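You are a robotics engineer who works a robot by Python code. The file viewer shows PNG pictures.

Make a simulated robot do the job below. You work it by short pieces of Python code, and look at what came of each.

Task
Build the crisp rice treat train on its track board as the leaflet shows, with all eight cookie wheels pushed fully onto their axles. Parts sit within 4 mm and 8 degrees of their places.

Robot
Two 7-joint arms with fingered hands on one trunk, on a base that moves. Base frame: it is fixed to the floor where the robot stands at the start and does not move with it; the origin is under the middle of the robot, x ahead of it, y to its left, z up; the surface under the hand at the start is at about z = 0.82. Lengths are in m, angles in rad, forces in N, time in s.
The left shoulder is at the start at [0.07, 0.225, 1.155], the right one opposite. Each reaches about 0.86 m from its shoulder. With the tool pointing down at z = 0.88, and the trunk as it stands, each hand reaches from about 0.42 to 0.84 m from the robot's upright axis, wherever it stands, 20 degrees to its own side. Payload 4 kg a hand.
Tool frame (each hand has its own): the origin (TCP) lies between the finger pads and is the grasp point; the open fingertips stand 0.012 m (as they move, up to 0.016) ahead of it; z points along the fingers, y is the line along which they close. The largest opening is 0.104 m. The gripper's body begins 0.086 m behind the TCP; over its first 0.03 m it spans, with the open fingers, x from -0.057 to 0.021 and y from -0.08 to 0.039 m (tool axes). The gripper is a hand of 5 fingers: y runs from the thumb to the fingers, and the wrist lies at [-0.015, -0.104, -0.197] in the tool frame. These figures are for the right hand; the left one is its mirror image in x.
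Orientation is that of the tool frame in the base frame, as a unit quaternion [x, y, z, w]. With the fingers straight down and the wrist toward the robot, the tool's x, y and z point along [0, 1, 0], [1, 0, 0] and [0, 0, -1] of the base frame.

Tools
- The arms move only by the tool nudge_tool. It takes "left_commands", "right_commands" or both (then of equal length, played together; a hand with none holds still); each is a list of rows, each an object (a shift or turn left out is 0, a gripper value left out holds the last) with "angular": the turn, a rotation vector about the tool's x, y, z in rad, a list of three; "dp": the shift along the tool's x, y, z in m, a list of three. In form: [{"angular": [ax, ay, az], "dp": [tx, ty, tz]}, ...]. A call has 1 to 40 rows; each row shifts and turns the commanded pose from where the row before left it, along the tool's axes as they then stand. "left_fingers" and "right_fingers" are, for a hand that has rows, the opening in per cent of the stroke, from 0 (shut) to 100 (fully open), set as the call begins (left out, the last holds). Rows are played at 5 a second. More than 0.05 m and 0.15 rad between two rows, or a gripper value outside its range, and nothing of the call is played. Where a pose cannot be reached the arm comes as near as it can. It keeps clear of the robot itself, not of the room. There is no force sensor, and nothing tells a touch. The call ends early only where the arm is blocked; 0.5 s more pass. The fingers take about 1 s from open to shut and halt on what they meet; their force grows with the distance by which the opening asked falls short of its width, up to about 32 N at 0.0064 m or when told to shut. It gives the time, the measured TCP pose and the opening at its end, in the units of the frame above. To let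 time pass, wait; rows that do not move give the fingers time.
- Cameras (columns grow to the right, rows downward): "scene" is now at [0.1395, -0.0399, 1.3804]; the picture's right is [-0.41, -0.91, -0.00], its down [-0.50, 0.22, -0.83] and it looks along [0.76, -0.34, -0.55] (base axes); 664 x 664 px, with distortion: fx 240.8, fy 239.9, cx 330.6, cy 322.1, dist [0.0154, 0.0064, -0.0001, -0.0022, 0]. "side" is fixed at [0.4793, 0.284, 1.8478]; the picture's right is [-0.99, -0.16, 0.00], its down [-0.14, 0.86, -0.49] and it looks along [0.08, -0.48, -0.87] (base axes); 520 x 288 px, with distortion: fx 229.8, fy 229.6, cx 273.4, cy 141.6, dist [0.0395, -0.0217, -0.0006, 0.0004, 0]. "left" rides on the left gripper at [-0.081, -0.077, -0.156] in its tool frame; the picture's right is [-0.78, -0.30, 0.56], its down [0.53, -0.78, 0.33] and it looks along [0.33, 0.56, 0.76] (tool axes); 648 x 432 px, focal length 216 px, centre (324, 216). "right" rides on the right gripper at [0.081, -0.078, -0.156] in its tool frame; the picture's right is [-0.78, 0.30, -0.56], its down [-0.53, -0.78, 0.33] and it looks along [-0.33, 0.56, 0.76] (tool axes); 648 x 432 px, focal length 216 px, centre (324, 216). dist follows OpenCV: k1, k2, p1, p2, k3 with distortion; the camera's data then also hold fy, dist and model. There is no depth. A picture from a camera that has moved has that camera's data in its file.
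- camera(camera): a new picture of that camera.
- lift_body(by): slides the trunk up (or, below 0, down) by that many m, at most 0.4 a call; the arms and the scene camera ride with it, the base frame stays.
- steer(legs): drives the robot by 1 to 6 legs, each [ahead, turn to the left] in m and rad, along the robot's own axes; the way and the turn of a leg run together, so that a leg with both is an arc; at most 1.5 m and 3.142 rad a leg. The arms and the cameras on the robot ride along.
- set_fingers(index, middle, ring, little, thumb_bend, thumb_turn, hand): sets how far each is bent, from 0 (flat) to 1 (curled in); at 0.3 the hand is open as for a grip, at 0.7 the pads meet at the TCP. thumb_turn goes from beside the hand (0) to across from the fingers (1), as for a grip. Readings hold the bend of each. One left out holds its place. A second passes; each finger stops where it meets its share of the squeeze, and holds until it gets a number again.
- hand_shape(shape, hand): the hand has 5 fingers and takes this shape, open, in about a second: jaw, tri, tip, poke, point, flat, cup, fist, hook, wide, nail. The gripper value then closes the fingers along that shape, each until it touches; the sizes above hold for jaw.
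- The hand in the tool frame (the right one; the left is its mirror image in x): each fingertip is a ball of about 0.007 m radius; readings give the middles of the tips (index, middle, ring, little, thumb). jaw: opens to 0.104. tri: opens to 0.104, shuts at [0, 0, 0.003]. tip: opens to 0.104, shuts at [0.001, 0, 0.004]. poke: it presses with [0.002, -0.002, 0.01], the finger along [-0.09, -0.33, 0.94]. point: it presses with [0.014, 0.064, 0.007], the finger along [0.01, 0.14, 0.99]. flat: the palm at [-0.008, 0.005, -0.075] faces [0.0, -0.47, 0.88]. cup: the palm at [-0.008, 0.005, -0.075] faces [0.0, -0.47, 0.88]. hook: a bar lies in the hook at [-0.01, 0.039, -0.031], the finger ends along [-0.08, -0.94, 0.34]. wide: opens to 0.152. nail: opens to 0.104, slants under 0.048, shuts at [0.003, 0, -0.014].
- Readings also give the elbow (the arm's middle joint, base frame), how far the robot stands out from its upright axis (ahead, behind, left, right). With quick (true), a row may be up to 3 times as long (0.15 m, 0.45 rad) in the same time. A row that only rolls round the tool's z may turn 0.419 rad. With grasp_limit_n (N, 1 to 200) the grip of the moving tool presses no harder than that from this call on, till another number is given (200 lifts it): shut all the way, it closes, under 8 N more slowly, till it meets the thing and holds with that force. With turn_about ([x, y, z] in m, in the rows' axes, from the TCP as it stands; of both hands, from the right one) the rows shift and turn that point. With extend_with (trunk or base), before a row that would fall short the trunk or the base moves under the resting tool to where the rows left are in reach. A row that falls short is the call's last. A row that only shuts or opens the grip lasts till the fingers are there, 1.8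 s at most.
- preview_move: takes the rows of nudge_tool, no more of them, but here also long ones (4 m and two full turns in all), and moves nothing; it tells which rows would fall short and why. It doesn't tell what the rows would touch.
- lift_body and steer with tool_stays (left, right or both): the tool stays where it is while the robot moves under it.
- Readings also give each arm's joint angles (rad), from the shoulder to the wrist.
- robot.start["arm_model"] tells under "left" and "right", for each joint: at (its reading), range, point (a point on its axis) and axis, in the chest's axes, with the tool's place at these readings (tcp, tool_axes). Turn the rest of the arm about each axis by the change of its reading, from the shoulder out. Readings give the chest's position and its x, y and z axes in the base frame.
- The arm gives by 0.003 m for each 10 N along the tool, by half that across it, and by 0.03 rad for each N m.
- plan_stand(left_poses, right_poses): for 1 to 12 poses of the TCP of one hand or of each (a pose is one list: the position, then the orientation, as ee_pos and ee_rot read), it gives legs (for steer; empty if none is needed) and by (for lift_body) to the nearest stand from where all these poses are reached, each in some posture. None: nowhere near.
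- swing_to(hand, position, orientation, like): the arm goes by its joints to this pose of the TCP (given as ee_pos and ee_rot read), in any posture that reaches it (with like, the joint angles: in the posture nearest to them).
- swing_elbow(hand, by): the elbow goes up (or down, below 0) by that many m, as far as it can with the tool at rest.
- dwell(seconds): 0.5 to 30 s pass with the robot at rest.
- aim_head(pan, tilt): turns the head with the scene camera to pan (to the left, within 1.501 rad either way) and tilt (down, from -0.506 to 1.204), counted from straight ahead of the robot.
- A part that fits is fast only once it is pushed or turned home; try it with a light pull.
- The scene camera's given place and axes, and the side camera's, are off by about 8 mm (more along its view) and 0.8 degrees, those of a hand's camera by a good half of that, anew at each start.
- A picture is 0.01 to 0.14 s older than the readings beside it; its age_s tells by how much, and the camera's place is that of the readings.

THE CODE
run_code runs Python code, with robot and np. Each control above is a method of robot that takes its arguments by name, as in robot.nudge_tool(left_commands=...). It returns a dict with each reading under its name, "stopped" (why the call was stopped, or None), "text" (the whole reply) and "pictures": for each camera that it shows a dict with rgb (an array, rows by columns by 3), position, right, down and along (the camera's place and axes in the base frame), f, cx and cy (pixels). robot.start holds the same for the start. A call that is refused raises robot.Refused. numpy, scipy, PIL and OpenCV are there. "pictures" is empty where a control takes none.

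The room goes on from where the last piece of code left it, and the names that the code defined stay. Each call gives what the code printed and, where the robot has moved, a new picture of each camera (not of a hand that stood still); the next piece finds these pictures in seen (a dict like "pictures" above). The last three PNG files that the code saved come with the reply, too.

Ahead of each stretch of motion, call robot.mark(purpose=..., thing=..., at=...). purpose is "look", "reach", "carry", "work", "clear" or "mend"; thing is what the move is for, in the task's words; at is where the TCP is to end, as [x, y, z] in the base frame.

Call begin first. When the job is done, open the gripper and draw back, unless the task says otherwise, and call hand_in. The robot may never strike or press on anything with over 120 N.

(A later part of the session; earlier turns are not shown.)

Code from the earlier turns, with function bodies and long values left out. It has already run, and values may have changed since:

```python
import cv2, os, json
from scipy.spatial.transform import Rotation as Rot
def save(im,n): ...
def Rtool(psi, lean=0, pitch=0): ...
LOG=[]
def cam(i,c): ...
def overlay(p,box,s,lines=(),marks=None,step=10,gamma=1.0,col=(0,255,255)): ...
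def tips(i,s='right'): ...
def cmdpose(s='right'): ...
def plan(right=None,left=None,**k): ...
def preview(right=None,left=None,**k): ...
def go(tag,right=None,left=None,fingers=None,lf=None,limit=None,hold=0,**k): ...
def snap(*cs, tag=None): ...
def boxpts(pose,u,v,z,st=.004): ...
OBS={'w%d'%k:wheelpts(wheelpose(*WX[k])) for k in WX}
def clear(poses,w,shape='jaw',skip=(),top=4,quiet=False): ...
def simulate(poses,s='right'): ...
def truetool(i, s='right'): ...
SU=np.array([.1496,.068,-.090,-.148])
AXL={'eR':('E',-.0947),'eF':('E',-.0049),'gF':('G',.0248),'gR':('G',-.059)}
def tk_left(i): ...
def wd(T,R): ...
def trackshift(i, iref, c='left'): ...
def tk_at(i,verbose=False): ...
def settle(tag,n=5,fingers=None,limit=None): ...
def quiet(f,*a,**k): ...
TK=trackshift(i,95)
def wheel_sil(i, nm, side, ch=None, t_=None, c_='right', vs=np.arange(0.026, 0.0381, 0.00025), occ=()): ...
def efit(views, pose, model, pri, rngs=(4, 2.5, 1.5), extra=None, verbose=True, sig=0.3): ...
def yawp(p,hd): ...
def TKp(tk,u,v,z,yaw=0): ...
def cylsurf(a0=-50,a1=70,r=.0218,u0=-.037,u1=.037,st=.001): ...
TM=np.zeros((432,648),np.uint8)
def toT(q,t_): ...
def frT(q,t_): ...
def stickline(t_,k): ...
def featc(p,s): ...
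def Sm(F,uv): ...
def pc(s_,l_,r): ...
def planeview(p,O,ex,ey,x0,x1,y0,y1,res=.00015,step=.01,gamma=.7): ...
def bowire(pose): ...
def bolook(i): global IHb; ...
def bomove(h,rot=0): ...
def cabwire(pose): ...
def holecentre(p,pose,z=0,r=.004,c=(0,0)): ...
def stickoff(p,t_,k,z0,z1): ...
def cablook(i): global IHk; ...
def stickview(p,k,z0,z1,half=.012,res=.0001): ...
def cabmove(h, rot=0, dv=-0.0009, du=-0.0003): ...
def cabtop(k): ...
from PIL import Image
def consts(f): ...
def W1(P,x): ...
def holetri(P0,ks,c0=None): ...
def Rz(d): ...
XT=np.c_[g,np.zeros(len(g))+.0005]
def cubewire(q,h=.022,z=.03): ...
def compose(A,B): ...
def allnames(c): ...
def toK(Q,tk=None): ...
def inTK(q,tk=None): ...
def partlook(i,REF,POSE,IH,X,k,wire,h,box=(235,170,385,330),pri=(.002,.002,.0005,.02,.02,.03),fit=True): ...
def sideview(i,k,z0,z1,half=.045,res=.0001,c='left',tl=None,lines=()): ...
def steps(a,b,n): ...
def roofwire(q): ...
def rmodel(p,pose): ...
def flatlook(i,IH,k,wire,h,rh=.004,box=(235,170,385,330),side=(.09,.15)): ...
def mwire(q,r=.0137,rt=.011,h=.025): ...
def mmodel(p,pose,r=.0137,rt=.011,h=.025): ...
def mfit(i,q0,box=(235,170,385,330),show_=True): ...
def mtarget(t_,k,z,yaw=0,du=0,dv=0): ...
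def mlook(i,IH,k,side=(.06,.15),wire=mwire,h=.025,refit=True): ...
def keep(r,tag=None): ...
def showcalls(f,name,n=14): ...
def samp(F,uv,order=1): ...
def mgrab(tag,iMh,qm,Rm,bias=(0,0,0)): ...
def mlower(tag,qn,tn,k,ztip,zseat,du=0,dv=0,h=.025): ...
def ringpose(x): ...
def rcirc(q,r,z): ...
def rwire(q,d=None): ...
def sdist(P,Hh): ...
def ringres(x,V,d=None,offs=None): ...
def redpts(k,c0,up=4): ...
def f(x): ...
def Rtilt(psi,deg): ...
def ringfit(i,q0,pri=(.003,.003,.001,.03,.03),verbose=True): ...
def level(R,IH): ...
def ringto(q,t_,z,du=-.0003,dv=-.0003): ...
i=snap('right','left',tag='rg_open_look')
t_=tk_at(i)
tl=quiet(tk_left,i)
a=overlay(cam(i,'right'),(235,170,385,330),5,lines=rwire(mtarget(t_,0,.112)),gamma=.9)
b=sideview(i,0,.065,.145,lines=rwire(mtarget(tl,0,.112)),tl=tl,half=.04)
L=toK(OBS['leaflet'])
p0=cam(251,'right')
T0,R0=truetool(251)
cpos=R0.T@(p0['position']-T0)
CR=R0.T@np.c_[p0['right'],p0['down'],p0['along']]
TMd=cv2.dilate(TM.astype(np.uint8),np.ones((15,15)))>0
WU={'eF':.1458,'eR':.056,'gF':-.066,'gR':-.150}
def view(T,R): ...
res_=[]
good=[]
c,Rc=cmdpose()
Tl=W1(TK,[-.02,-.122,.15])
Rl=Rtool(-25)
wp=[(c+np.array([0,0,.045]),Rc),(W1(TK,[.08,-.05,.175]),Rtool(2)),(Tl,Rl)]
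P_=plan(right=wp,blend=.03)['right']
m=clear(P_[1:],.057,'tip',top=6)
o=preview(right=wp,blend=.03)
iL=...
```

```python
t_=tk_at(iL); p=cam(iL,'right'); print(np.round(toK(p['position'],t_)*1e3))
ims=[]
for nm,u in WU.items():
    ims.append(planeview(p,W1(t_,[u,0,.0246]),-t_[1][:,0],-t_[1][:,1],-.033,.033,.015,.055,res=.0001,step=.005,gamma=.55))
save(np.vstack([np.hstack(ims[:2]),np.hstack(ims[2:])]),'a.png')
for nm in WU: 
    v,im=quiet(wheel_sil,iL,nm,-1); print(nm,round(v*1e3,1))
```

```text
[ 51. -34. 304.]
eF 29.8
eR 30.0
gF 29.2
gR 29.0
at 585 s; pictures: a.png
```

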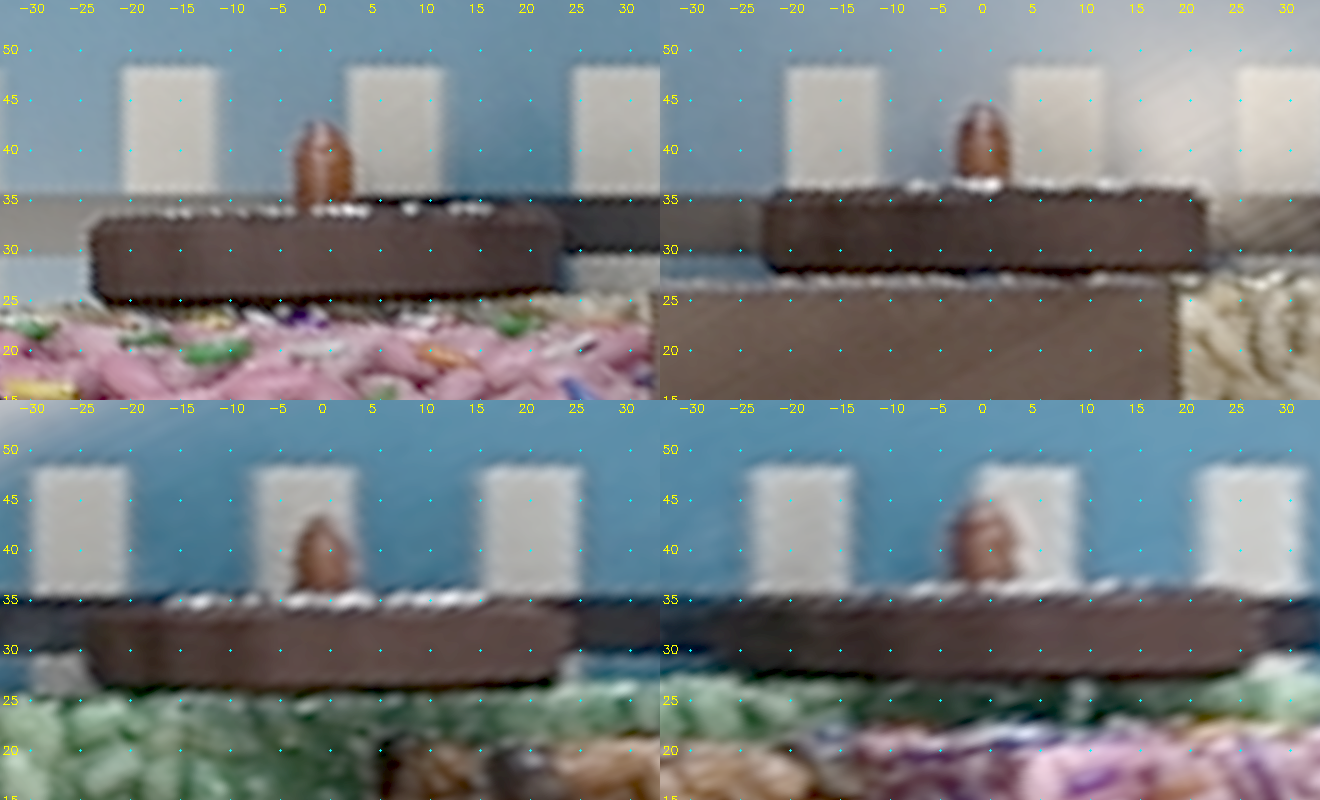

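```python
rows=[]
for nm,ks in (('gR',(205,241,242)),('gF',(241,242,243)),('eR',(241,243,251)),('eF',(235,249,251))):
    ims=[];vs=[]
    for k in ks:
        v,im=quiet(wheel_sil,k,nm,1); vs.append((k,round(float(v)*1e3,1))); ims.append(cv2.resize(im,(260,260)))
    print(nm,vs); rows.append(np.vstack(ims))
save(np.hstack(rows),'a.png')
pL=cam(iL,'left'); tl=quiet(tk_left,iL)
save(planeview(pL,W1(tl,[0,0,0]),-tl[1][:,0],tl[1][:,2],-.21,.23,-.035,.135,res=.0003,step=1,gamma=.8),'b.png')
# near wheel faces now and after step 4, left camera
ks=[k for k in range(140,150) if 'left' in LOG[k].get('seen',{})]; print(ks,[LOG[k]['tag'] for k in ks])
ims=[]
for k in (ks[-1],iL):
    pk=cam(k,'left'); tk_=quiet(tk_left,k)
    ims.append(np.hstack([planeview(pk,W1(tk_,[u,.035,.0246]),-tk_[1][:,0],tk_[1][:,2],-.03,.03,-.03,.03,res=.00018,step=.005,gamma=.7) for u in WU.values()]))
save(np.vstack(ims),'c.png')
```

```text
gR [(205, 30.8), (241, 29.5), (242, 29.0)]
gF [(241, 30.5), (242, 31.2), (243, 30.5)]
eR [(241, 30.8), (243, 30.5), (251, 29.2)]
eF [(235, 29.2), (249, 30.8), (251, 26.2)]
[140, 141, 143, 145, 146, 147, 148] ['w6_near', 'w6_push', 'w6_rel_wait', 'w6_tips', 'w6_seat', 'w6_seat2', 'w6_leave']
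at 585 s; pictures: a.png, b.png, c.png
```

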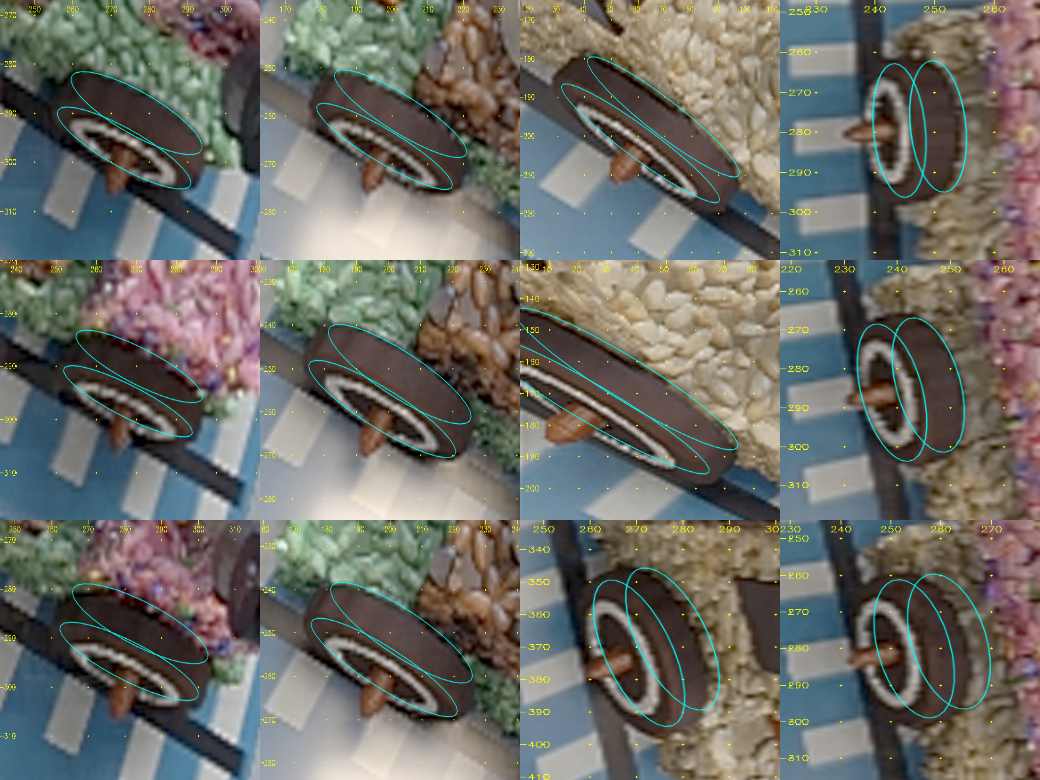

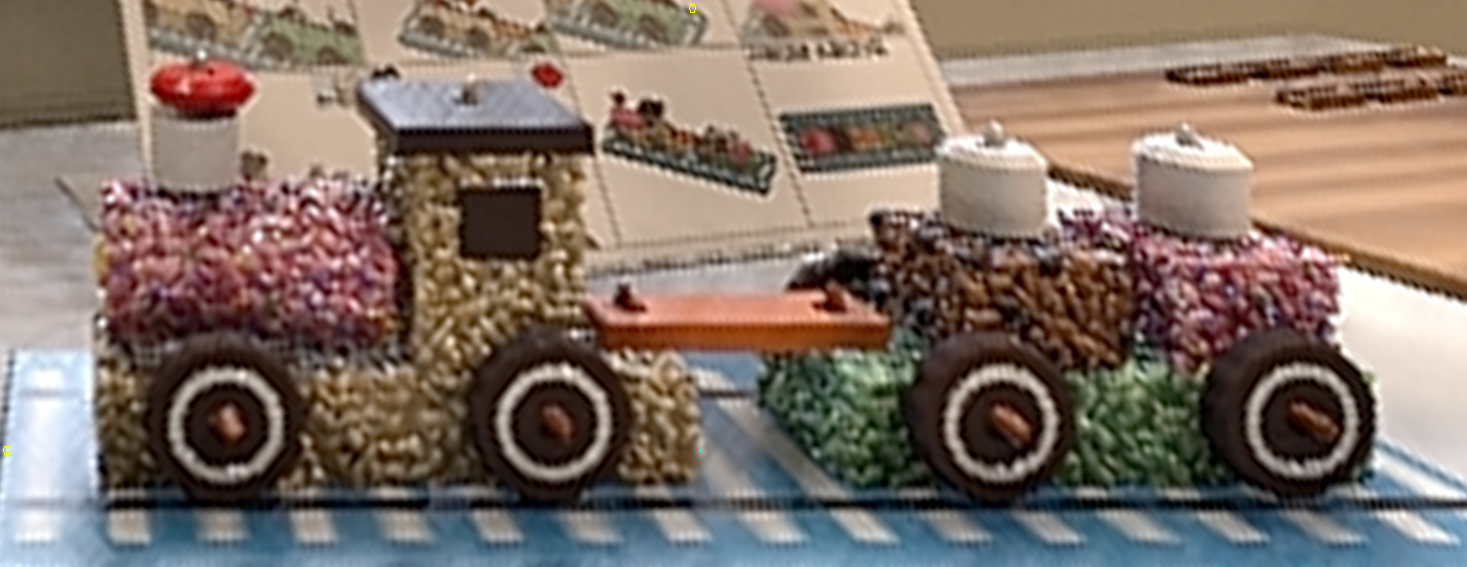

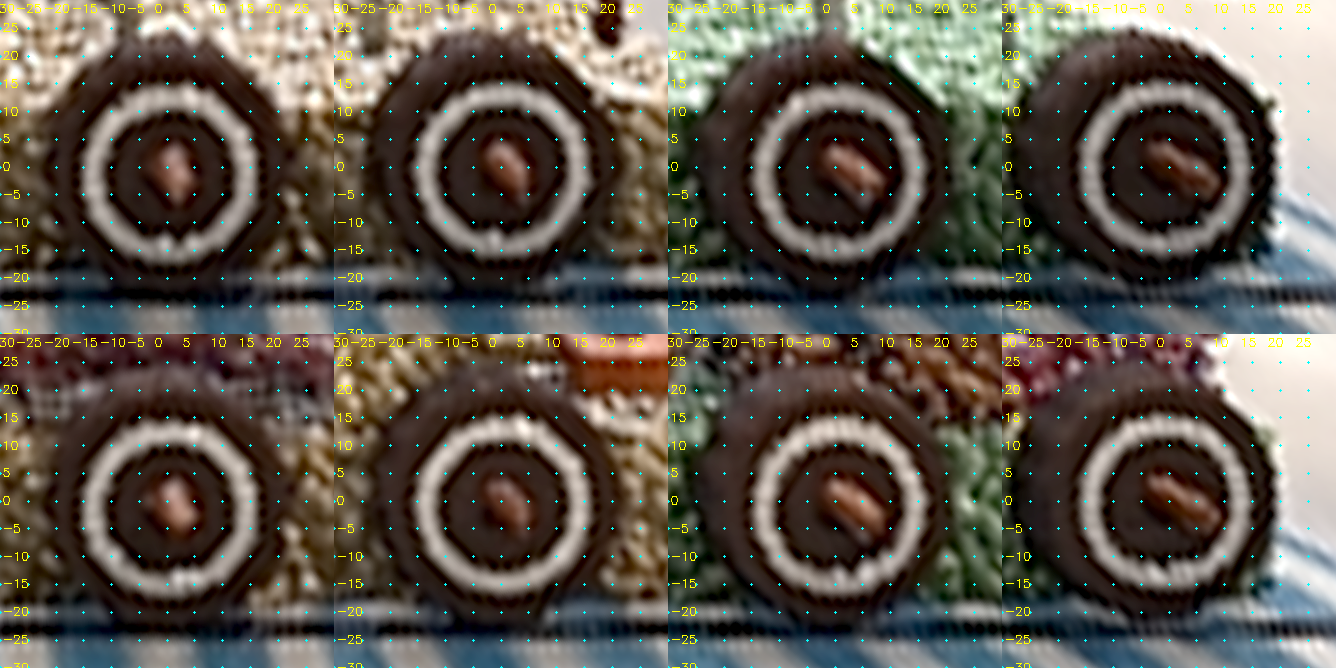

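```python
k=243; t_=tk_at(k); p=cam(k,'right')
Xo=XT[np.hypot(XT[:,0],XT[:,1])>.0]
ims=[]
for kk,u,z in ((243,SU[2],.063),(241,SU[3],.063),(252,SU[1],.102),(251,.137,.060)):
    tt=tk_at(kk); ims.append(planeview(cam(kk,'right'),W1(tt,[u,0,z]),-tt[1][:,0],-tt[1][:,1],-.045,.045,-.04,.04,res=.00023,step=.011,gamma=.75))
save(np.hstack(ims),'a.png')
t_=tk_at(252); p=cam(252,'right')
o=efit([(p,TM)],TKp(t_,SU[1],0,.1025,-90),rmodel,(.002,.002,.0005,.01,.01,.05)); q=o[0] if isinstance(o[0],tuple) else o
print('roof',np.round(toK(q[0],t_)*1e3,1),np.round(Rot.from_matrix(t_[1].T@q[1]).as_euler('ZYX',degrees=True),1))
save(planeview(p,W1(t_,[0,0,.04]),-t_[1][:,0],-t_[1][:,1],-.19,.19,-.05,.06,res=.00026,step=1,gamma=.7),'b.png')
print(cmdpose('left'))
```

```text
efit n [86] mad 0.26 d [ 0.8  0.3 -0.4 -9.2  2.9 15.7] sd [0.1 0.1 0.2 7.9 7.8 2.4]
roof [ 68.3  -0.8 102.1] [-89.1   0.2  -0.5]
(array([0.6161, 0.3394, 0.954 ]), array([[ 0.7632,  0.4882,  0.4233],
       [ 0.6403, -0.6597, -0.3935],
       [ 0.0872,  0.5714, -0.816 ]]))
at 585 s; pictures: a.png, b.png
```

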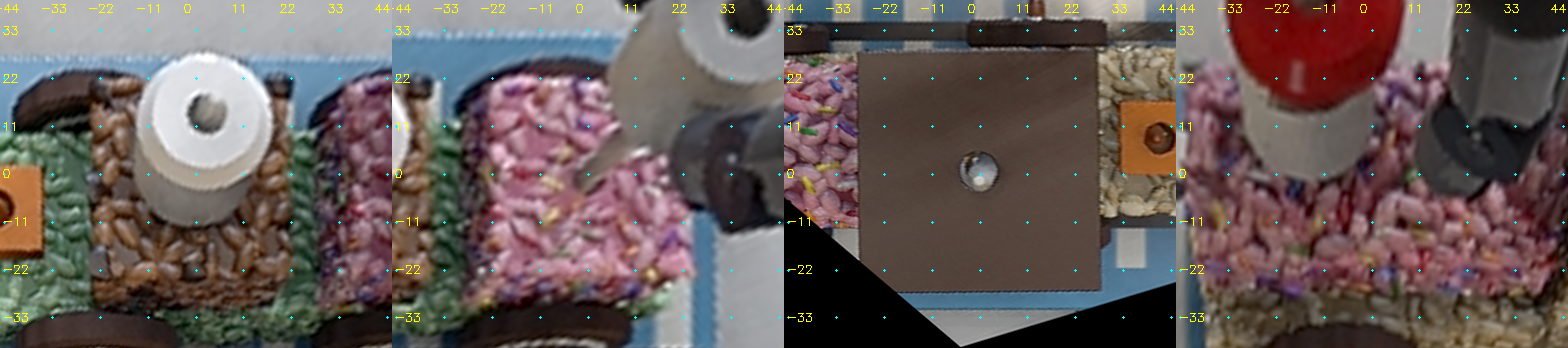

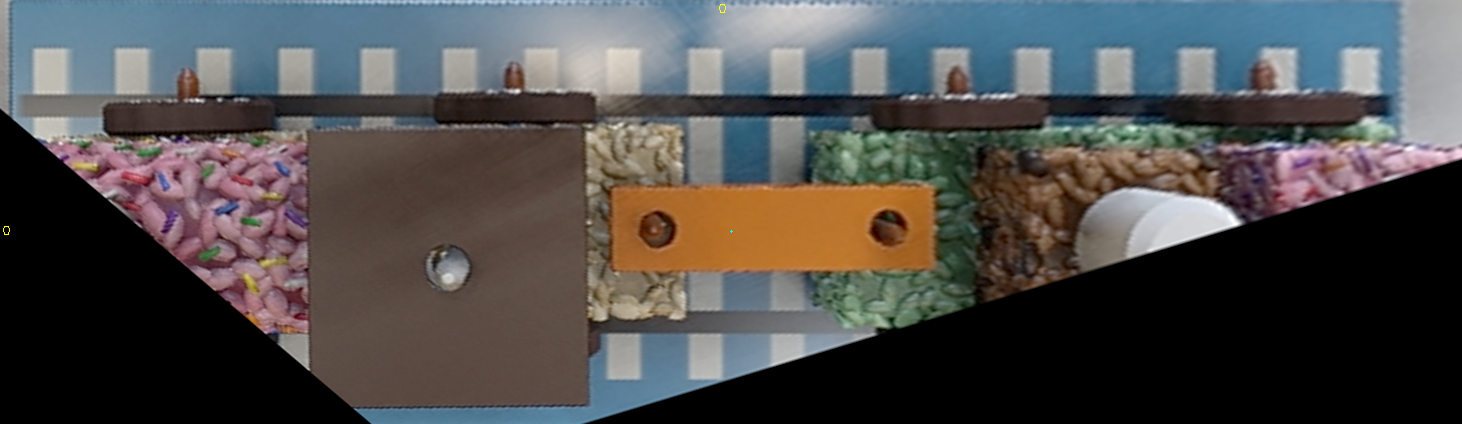

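```python
Te=np.array([.61,-.40,1.0]); Re_=Rtool(-25)
wp=[(np.array([.68,-.17,1.015]),Re_),(Te,Re_)]
P_=plan(right=wp,blend=.04)['right']; m=clear(P_,.104,'tip',top=4); simulate(P_)
o=preview(right=wp,blend=.04)
if m>.03 and 'every row is in reach' in (o['text'] if isinstance(o,dict) else str(o)):
    robot.mark(purpose='clear',thing='train',at=[float(x) for x in Te])
    r=go('draw_back',right=wp,blend=.04,fingers=100)
    iE=snap('right','left','scene','side',tag='end'); trackshift(iE,98)
    pL=cam(iE,'left'); tl=quiet(tk_left,iE)
    save(planeview(pL,W1(tl,[0,0,0]),-tl[1][:,0],tl[1][:,2],-.21,.23,-.035,.135,res=.0003,step=1,gamma=.8),'b.png')
    print(r['right_width'],r['left_width'])
```

```text
clear mm [('leaflet', 63.2, 2), ('m_on2', 73.8, 14), ('s2', 77.1, 14), ('m_on3', 81.9, 14)]
ik err 0.0000 margin 0.16 [ 1.63  1.67 -1.46  2.36  1.04 -1.65  1.47] elbow z 1.16
11 rows: every row is in reach
right fingertips at the last pose, as now bent (base frame): [[0.646, -0.413, 0.994], [0.606, -0.404, 1.046], [0.596, -0.418, 1.054], [0.591, -0.427, 1.06], [0.58, -0.383, 0.995]]
draw_back right t 588.2 fk [ 0.6116 -0.3967  0.9981] fk-cmd [ 1.7  3.5 -1.9] ee-cmd [ 1.9  3.5 -2.8] rot fk [2.5 2.1 3.1] ee [1.7 1.1 1.6] w 0.0987 
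   q [1.614, 1.663, -1.449, 2.353, 1.04, -1.649, 1.478] elbow [0.354, -0.6314, 1.1547] chest z 1.1544
board du 0.5 dv 0.5 mm yaw 0.04 deg ncc 0.95
0.0987 0.1039
at 588 s; pictures: scene, right, side, b.png
```

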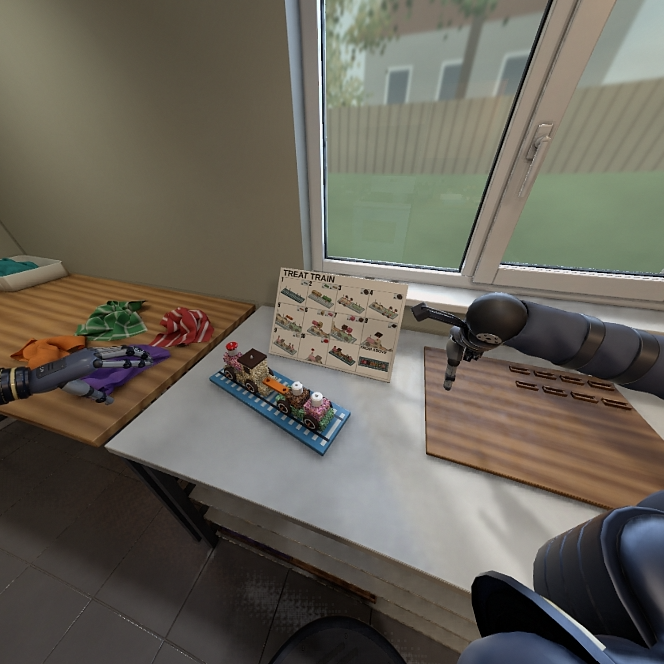

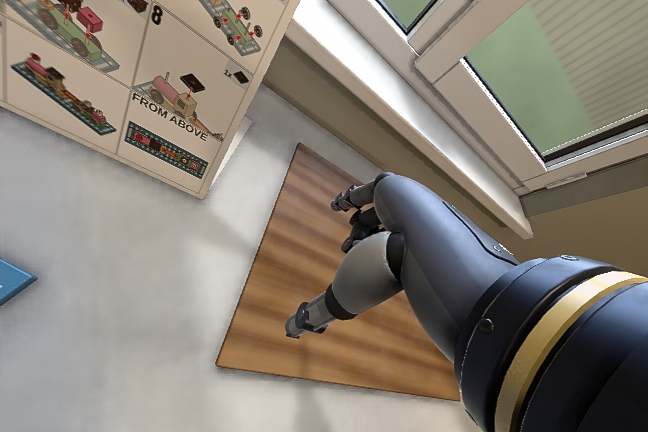

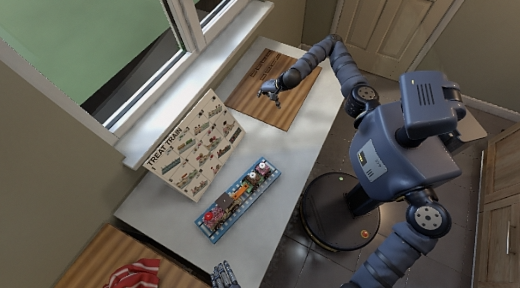

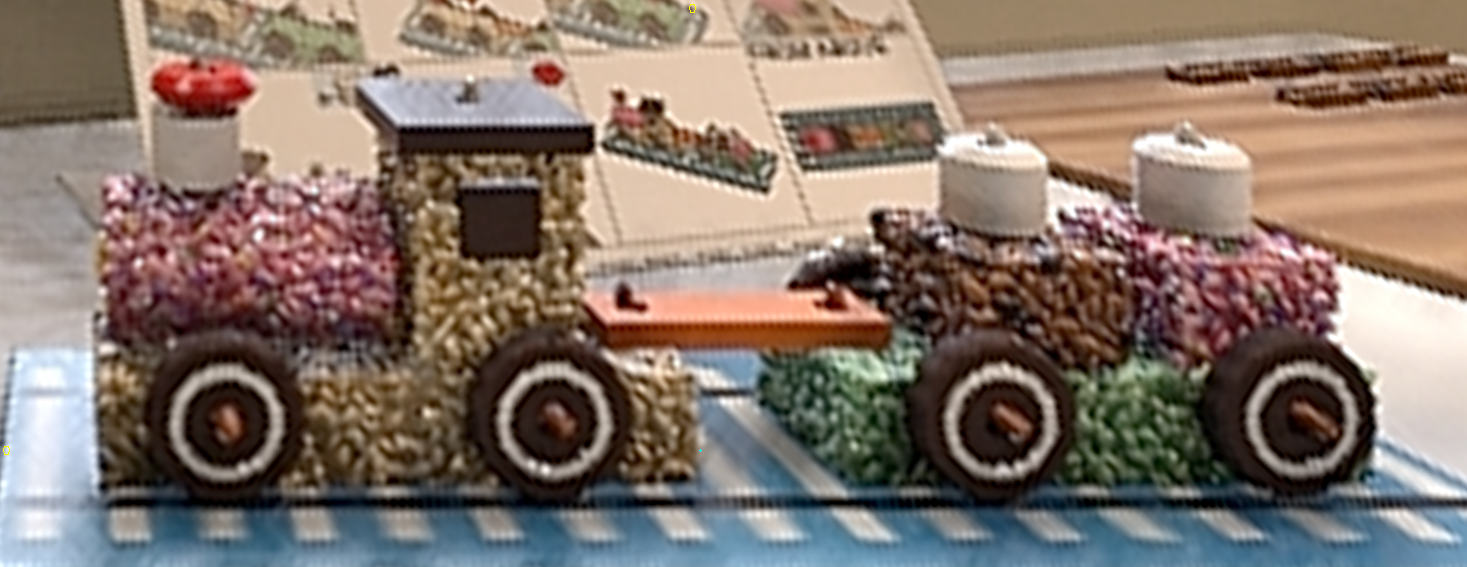

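Request:
hand_in()

```text
Handed in.
```

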